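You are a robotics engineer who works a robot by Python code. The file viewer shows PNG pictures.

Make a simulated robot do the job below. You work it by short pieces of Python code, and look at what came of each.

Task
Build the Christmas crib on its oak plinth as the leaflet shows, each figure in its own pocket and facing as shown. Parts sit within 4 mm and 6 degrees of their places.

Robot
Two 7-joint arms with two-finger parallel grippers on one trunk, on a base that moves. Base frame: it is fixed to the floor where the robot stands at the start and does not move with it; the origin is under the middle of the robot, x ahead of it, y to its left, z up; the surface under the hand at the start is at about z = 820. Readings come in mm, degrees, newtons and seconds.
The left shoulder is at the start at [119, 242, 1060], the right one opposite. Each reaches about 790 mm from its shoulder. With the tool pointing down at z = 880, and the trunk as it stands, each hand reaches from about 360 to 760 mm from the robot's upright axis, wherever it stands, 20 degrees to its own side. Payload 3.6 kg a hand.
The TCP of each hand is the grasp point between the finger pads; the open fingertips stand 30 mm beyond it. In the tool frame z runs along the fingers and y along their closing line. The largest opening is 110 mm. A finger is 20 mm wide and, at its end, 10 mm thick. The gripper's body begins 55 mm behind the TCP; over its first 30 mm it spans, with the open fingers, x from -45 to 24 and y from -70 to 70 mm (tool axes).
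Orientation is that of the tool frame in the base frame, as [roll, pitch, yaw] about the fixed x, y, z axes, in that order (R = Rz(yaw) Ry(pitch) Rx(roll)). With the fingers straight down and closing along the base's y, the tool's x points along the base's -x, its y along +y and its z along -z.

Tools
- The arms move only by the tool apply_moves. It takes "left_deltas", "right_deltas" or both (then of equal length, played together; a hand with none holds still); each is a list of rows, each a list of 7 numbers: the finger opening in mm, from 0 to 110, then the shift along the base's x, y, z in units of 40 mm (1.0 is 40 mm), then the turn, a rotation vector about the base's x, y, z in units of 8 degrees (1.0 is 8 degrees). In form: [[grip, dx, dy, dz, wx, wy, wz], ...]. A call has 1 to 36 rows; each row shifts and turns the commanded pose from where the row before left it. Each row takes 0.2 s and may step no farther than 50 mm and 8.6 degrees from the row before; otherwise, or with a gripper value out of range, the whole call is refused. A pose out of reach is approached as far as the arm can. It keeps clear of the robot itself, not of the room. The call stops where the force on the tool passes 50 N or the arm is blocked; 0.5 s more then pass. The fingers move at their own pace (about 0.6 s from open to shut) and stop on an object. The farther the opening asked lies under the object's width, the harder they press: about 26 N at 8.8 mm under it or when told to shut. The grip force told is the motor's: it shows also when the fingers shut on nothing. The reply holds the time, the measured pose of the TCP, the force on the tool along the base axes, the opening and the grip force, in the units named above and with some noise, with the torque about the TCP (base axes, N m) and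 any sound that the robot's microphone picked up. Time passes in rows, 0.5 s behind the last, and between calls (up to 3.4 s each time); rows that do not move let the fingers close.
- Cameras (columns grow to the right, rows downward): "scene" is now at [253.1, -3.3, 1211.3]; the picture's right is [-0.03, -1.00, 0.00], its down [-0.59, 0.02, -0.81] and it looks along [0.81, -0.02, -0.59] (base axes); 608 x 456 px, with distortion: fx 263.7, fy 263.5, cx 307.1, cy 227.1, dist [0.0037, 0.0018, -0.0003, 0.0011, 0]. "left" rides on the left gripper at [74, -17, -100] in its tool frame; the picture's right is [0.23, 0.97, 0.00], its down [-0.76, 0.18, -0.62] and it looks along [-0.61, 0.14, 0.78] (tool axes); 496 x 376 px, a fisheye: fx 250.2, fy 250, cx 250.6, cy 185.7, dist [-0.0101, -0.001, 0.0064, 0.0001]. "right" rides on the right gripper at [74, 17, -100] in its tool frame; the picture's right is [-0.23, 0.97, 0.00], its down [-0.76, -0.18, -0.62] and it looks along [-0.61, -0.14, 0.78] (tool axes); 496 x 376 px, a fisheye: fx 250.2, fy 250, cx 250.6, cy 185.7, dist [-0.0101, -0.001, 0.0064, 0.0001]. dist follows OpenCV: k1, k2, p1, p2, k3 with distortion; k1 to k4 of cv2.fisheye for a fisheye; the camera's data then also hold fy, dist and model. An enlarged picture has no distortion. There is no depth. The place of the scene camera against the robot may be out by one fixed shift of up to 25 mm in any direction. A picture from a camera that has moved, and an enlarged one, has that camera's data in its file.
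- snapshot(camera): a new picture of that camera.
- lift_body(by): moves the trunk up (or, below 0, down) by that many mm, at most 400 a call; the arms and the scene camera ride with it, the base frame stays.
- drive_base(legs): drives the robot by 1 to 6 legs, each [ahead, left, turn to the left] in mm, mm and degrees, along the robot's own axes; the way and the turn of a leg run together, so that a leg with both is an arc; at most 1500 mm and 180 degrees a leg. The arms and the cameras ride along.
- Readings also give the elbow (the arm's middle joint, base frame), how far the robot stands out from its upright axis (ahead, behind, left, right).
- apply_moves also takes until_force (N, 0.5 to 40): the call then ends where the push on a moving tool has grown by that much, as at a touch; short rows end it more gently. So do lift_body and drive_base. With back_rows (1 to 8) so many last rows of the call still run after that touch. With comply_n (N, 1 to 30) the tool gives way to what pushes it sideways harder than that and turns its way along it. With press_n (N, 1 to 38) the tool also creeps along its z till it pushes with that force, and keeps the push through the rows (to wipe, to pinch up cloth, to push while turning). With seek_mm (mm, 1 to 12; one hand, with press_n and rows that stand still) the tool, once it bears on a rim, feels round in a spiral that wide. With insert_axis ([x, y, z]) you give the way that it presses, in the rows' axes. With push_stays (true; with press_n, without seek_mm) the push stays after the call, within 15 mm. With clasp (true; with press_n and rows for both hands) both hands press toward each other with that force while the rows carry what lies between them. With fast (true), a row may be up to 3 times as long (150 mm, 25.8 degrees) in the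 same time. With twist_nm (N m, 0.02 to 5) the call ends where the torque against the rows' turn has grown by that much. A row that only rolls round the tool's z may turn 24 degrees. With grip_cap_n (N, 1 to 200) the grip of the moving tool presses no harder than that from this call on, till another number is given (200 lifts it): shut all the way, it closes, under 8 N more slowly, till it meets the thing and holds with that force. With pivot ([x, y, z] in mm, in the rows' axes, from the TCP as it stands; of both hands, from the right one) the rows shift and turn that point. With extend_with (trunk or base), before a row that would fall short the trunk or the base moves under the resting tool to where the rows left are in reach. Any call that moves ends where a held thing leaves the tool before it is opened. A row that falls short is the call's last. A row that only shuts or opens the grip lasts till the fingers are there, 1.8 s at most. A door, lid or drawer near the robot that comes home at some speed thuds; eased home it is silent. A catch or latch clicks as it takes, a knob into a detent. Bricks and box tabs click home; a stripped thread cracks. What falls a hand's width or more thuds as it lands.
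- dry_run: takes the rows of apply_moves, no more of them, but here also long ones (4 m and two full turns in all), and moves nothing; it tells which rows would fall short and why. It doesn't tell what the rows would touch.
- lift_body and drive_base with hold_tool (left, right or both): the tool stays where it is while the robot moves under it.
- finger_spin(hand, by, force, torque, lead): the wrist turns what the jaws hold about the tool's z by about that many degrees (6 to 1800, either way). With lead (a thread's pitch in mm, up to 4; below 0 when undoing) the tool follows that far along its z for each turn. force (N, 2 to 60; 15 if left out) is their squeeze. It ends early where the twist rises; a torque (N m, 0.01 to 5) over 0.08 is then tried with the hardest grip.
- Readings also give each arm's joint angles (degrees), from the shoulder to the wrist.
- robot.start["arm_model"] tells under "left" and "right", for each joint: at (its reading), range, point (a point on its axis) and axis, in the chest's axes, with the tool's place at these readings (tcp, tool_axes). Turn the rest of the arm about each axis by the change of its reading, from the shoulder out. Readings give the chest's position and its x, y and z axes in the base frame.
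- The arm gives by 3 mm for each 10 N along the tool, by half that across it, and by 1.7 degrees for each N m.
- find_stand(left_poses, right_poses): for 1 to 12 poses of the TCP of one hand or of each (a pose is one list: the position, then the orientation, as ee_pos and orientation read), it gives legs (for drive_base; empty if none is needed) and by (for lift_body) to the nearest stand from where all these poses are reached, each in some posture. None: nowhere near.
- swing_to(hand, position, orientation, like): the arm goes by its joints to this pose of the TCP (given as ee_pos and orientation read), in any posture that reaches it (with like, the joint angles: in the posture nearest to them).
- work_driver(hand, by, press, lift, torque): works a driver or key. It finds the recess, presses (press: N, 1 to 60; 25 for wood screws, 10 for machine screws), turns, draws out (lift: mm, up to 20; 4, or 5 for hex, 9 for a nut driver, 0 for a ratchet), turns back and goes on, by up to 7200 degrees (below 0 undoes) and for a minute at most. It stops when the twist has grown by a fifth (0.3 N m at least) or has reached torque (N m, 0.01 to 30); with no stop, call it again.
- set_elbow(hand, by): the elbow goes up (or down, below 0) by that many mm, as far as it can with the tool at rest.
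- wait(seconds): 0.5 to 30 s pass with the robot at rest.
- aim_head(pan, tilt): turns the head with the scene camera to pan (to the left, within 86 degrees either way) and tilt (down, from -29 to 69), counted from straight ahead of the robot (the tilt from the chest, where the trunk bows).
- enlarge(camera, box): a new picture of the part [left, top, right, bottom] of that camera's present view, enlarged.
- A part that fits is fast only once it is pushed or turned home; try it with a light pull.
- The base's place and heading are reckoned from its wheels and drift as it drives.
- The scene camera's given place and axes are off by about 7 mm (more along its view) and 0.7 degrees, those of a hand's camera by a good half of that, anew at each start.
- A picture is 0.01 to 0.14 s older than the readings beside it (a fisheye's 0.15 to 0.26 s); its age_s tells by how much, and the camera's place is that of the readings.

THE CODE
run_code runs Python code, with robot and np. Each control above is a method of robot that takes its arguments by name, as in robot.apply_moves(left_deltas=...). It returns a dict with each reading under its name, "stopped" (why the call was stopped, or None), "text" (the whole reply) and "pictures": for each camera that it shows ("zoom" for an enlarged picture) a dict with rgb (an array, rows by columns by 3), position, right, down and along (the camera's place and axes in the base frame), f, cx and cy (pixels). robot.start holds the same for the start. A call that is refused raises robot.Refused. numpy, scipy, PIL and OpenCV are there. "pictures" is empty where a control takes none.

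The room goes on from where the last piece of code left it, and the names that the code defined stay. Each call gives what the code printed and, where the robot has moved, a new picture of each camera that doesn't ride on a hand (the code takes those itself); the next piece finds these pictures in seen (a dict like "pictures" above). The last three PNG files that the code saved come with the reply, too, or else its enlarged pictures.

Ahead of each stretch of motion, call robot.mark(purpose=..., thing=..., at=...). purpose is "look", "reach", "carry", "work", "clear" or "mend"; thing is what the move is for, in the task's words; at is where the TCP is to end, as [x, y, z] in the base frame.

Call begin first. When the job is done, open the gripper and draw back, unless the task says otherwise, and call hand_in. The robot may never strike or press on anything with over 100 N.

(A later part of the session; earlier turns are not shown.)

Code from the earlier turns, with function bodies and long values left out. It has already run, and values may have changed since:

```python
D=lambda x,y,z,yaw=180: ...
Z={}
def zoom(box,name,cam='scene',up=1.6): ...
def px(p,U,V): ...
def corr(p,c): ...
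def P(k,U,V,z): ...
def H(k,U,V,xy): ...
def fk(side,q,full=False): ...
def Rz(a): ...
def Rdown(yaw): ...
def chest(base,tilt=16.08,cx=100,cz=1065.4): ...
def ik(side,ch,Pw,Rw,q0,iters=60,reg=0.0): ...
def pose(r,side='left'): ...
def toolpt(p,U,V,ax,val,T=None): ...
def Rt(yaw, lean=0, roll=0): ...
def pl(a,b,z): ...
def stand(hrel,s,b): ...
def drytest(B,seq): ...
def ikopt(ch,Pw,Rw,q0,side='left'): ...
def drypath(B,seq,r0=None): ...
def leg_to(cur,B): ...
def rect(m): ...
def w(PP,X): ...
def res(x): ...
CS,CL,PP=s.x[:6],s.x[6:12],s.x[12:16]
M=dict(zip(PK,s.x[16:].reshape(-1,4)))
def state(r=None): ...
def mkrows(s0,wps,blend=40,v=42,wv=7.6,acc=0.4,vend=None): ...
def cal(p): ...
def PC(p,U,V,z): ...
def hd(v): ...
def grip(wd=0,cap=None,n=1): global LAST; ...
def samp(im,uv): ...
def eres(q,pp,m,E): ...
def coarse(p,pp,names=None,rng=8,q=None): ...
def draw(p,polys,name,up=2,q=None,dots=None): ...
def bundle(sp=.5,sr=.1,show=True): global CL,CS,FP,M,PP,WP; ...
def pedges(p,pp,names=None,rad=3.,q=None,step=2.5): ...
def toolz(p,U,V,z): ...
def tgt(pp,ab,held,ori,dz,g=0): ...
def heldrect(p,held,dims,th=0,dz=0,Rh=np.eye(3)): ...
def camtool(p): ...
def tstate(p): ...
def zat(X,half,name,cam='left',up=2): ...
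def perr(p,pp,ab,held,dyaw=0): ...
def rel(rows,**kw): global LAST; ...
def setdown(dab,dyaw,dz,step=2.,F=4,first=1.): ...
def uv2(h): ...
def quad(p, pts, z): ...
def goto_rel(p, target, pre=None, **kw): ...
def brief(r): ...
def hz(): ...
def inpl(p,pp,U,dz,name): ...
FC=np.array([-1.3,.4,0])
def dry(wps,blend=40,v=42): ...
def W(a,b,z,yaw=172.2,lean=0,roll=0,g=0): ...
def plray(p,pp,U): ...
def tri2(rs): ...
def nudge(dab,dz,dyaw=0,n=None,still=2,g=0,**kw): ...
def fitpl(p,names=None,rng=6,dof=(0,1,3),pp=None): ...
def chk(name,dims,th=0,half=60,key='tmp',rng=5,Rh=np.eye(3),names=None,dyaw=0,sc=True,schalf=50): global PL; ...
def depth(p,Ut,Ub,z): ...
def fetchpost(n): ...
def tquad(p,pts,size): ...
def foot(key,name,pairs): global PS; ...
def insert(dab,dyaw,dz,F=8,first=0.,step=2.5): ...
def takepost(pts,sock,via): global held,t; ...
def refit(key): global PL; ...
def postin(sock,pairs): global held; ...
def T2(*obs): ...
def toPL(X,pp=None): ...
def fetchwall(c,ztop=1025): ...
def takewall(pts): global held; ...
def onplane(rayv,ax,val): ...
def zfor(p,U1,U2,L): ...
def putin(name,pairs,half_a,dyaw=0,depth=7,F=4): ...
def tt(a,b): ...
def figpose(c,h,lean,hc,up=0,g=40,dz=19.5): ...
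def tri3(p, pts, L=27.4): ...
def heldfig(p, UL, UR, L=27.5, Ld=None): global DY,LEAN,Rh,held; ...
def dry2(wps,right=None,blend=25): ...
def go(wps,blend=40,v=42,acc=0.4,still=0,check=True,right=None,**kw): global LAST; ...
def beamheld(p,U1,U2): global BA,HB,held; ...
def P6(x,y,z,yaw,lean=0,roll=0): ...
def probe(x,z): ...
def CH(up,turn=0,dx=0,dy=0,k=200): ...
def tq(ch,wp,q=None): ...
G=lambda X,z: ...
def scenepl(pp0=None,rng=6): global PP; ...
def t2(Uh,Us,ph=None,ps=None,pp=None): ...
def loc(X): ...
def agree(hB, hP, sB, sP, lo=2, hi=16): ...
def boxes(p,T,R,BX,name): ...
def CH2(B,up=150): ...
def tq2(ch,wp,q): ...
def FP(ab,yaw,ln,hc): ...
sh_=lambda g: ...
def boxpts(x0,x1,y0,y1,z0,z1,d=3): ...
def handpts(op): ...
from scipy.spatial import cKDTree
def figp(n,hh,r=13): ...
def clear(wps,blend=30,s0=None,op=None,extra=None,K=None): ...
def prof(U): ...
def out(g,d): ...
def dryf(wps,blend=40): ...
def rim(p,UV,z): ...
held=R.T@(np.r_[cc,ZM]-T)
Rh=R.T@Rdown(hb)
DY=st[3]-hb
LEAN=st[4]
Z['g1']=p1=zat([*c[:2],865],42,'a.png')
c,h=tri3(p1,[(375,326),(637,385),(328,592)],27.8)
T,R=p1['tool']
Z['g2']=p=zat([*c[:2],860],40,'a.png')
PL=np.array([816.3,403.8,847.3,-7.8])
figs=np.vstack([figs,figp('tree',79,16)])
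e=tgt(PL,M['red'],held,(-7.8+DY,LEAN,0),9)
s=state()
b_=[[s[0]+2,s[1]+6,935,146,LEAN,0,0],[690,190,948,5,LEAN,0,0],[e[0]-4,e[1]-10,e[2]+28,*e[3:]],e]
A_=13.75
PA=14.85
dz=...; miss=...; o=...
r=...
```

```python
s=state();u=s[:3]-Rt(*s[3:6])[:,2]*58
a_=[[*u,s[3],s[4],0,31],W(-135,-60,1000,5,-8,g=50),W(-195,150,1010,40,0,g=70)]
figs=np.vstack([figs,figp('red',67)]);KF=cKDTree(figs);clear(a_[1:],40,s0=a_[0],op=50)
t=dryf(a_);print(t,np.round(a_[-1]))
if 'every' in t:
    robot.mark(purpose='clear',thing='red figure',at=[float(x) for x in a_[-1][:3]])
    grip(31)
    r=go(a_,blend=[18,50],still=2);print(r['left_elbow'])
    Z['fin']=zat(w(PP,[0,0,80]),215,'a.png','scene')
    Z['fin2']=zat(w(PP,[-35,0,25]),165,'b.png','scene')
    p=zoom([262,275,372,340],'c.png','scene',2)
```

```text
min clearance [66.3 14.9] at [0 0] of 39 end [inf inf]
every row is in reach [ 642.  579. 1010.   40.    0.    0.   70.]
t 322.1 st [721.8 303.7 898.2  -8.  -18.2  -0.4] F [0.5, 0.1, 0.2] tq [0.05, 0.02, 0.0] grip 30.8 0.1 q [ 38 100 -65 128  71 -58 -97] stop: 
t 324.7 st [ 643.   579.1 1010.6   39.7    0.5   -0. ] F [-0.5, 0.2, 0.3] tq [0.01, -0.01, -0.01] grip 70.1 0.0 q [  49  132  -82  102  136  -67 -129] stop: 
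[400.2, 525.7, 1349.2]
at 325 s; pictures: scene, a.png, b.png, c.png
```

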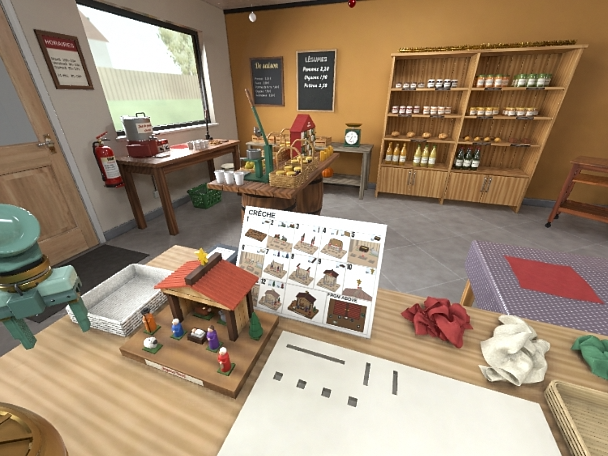

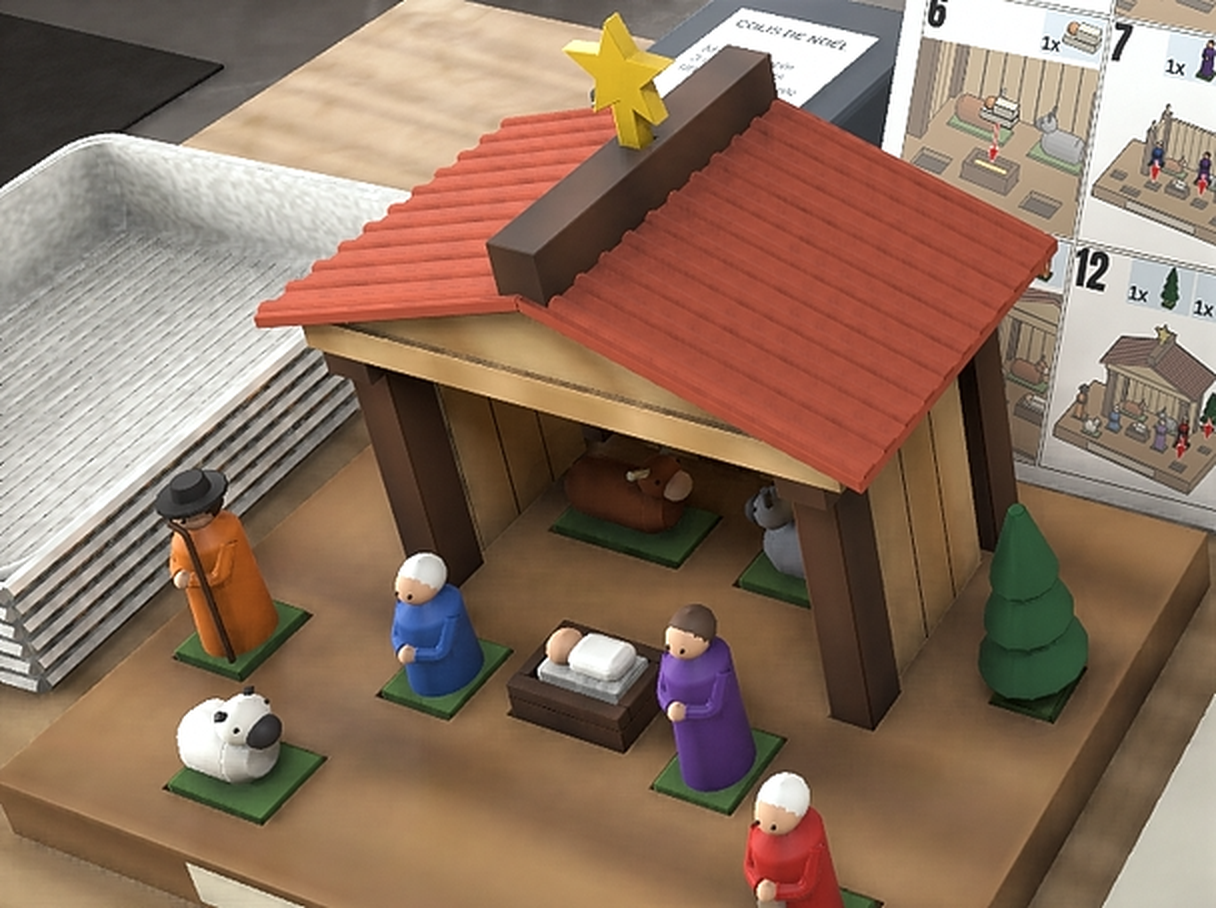

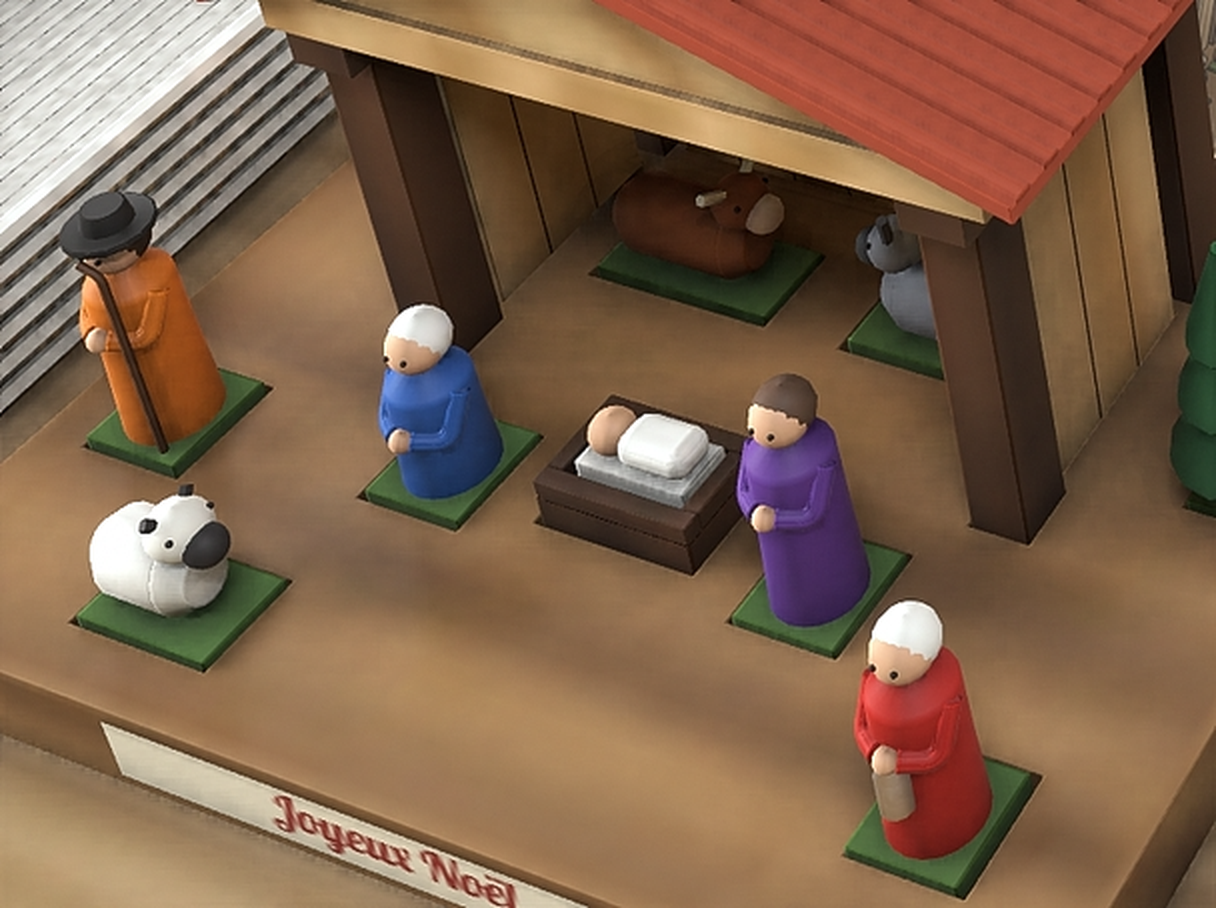

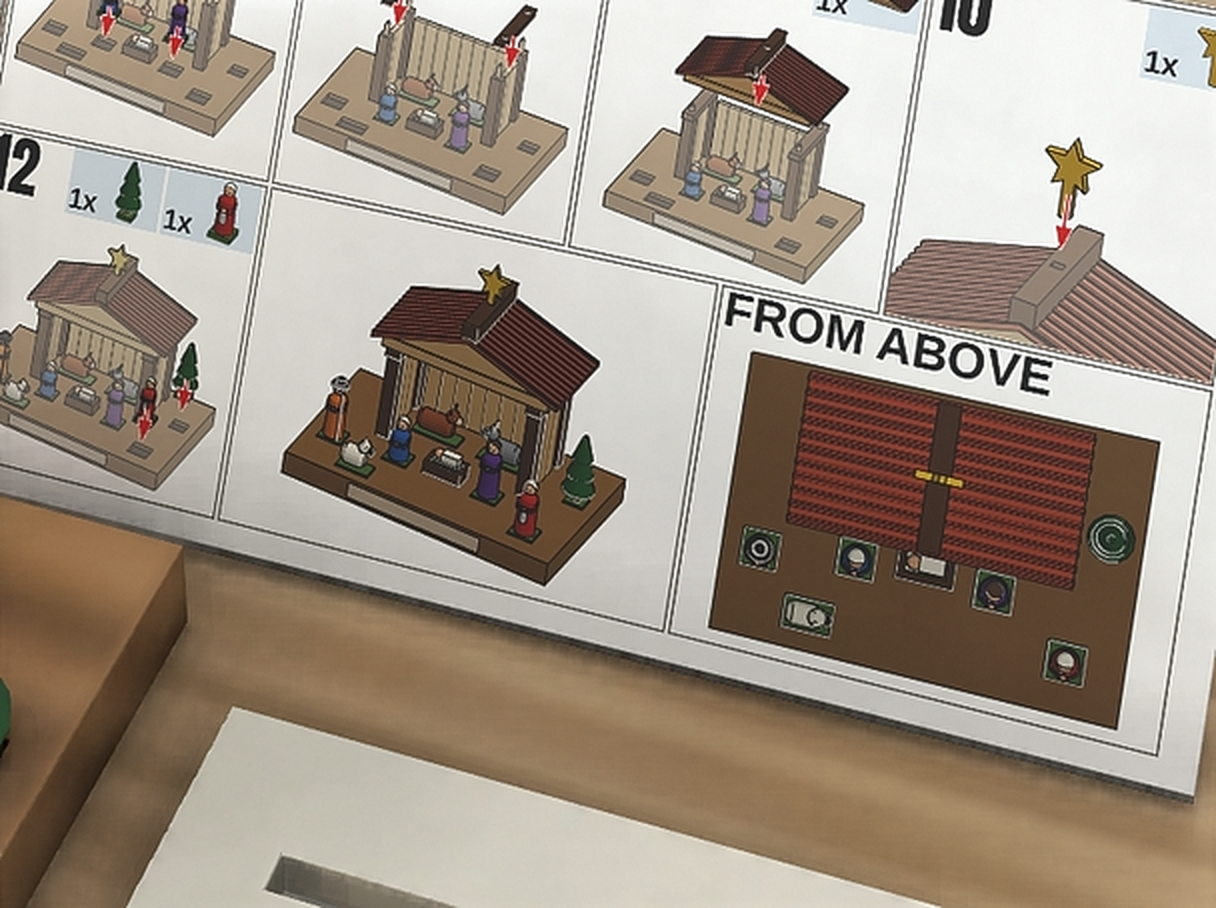

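```python
PS=scenepl(np.array([812.5,401.06,849.62,-7.92]));f=Z['fin']
for nm,U,b in (('ridge front L',(487,241),8.4),('ridge front R',(531,253),-8.4),('ridge back L',(727,45),8.4),('ridge back R',(769,55),-8.4)): print(nm,onplane(plray(f,PS,U),2,176),onplane(plray(f,PS,U),1,b-.7))
for nm,U in (('eave L',(256,320)),('eave R',(864,482))): print(nm,onplane(plray(f,PS,U),0,-18.5))
print('star tip',onplane(plray(f,PS,(611,22)),0,37.5),'tree tip',onplane(plray(f,PS,(1016,509)),0,25))
zat(w(PP,[25,-133,25]),60,'a.png','scene')
zoom([288,291,317,318],'b.png','scene',2)
zat(w(PL,[-10,0,60]),170,'c.png');0
```

```text
scene wide [813.42 401.76 848.56  -7.88] 105 0.24
ridge front L [-16.6   7.6 176. ] [-16.51   7.7  175.91]
ridge front R [-16.94  -8.34 176.  ] [-17.63  -9.1  176.7 ]
ridge back L [ 95.98   6.96 176.  ] [ 96.82   7.7  175.34]
ridge back R [ 95.33 -10.16 176.  ] [ 96.59  -9.1  175.01]
eave L [-18.5  110.66 119.93]
eave R [ -18.5  -112.79  122.48]
star tip [ 37.5   -2.41 221.19] tree tip [  25.   -132.88   77.58]
at 325 s; pictures: a.png, b.png, c.png
```

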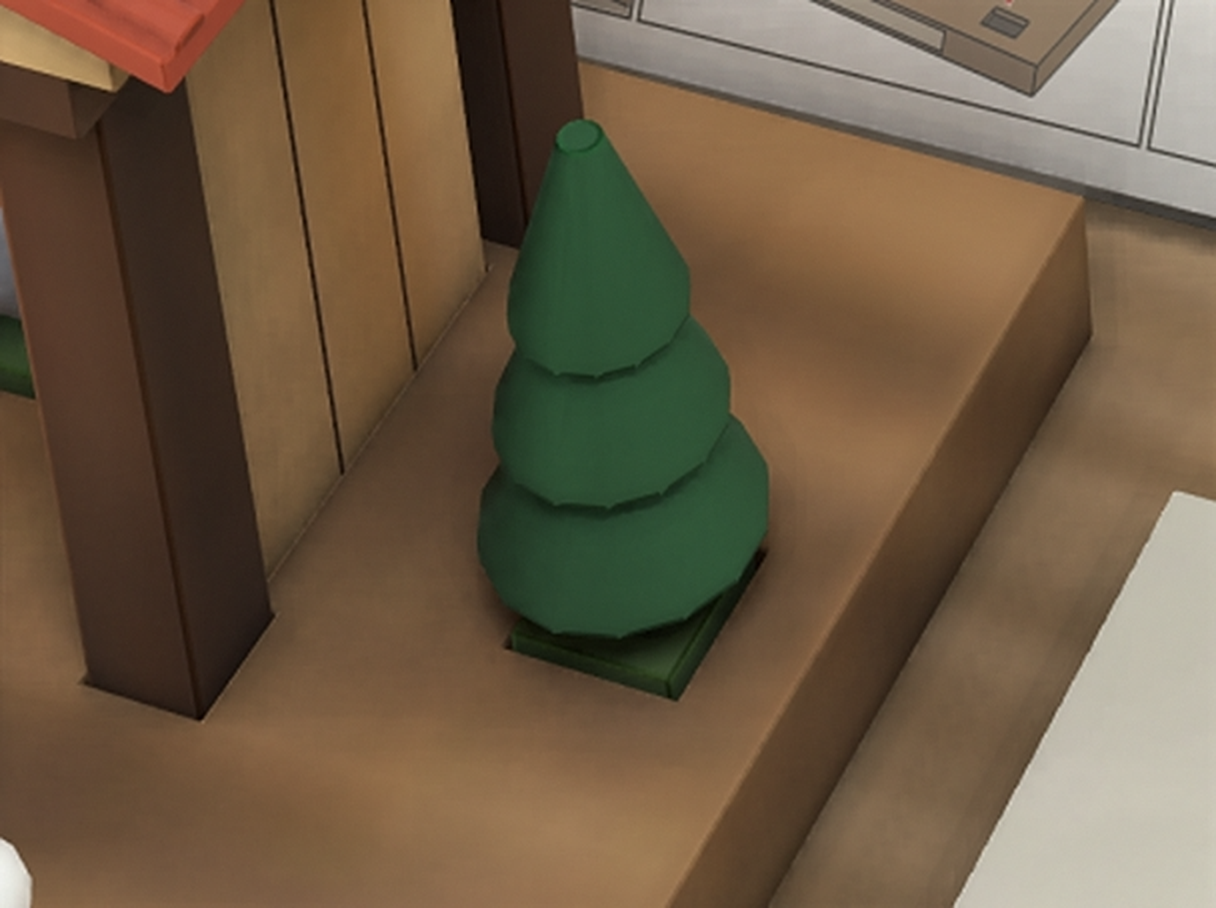

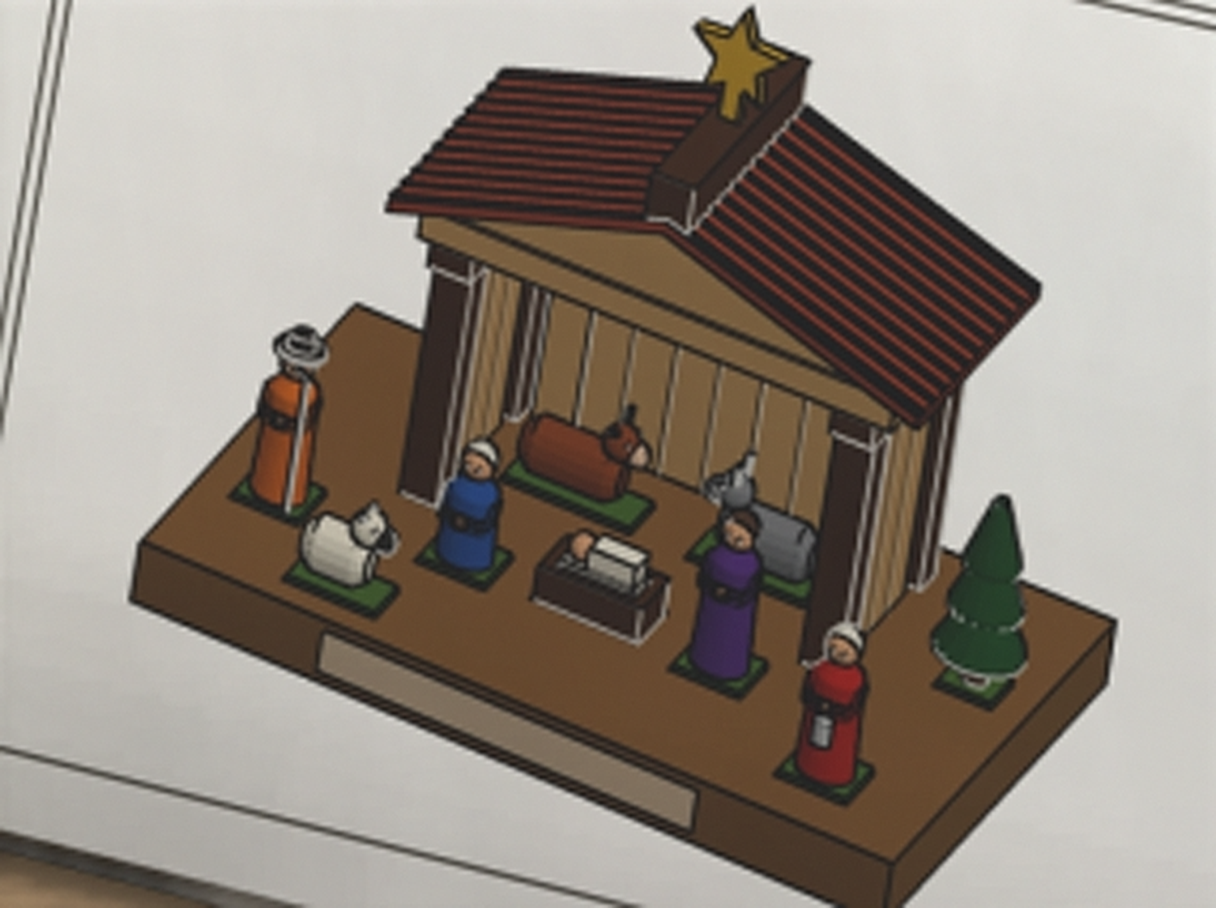

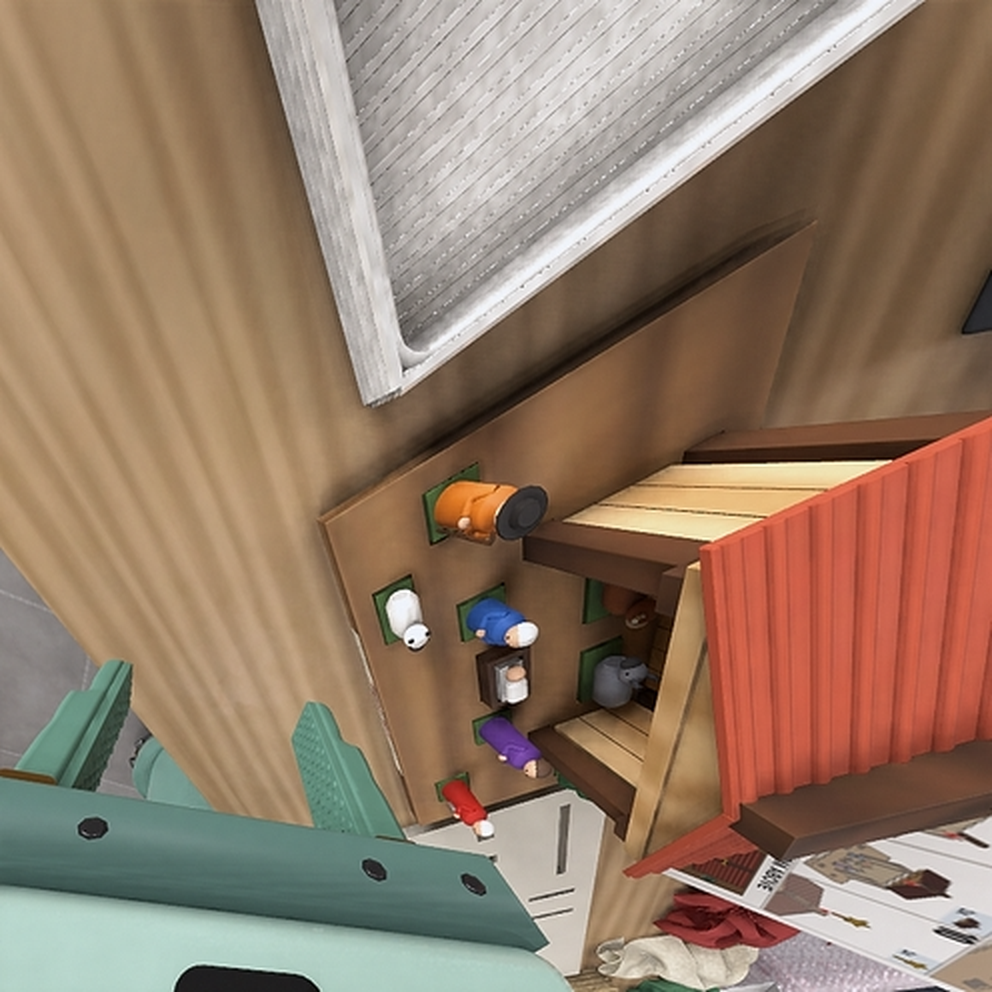

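Request:
hand_in()

```text
Handed in.
```

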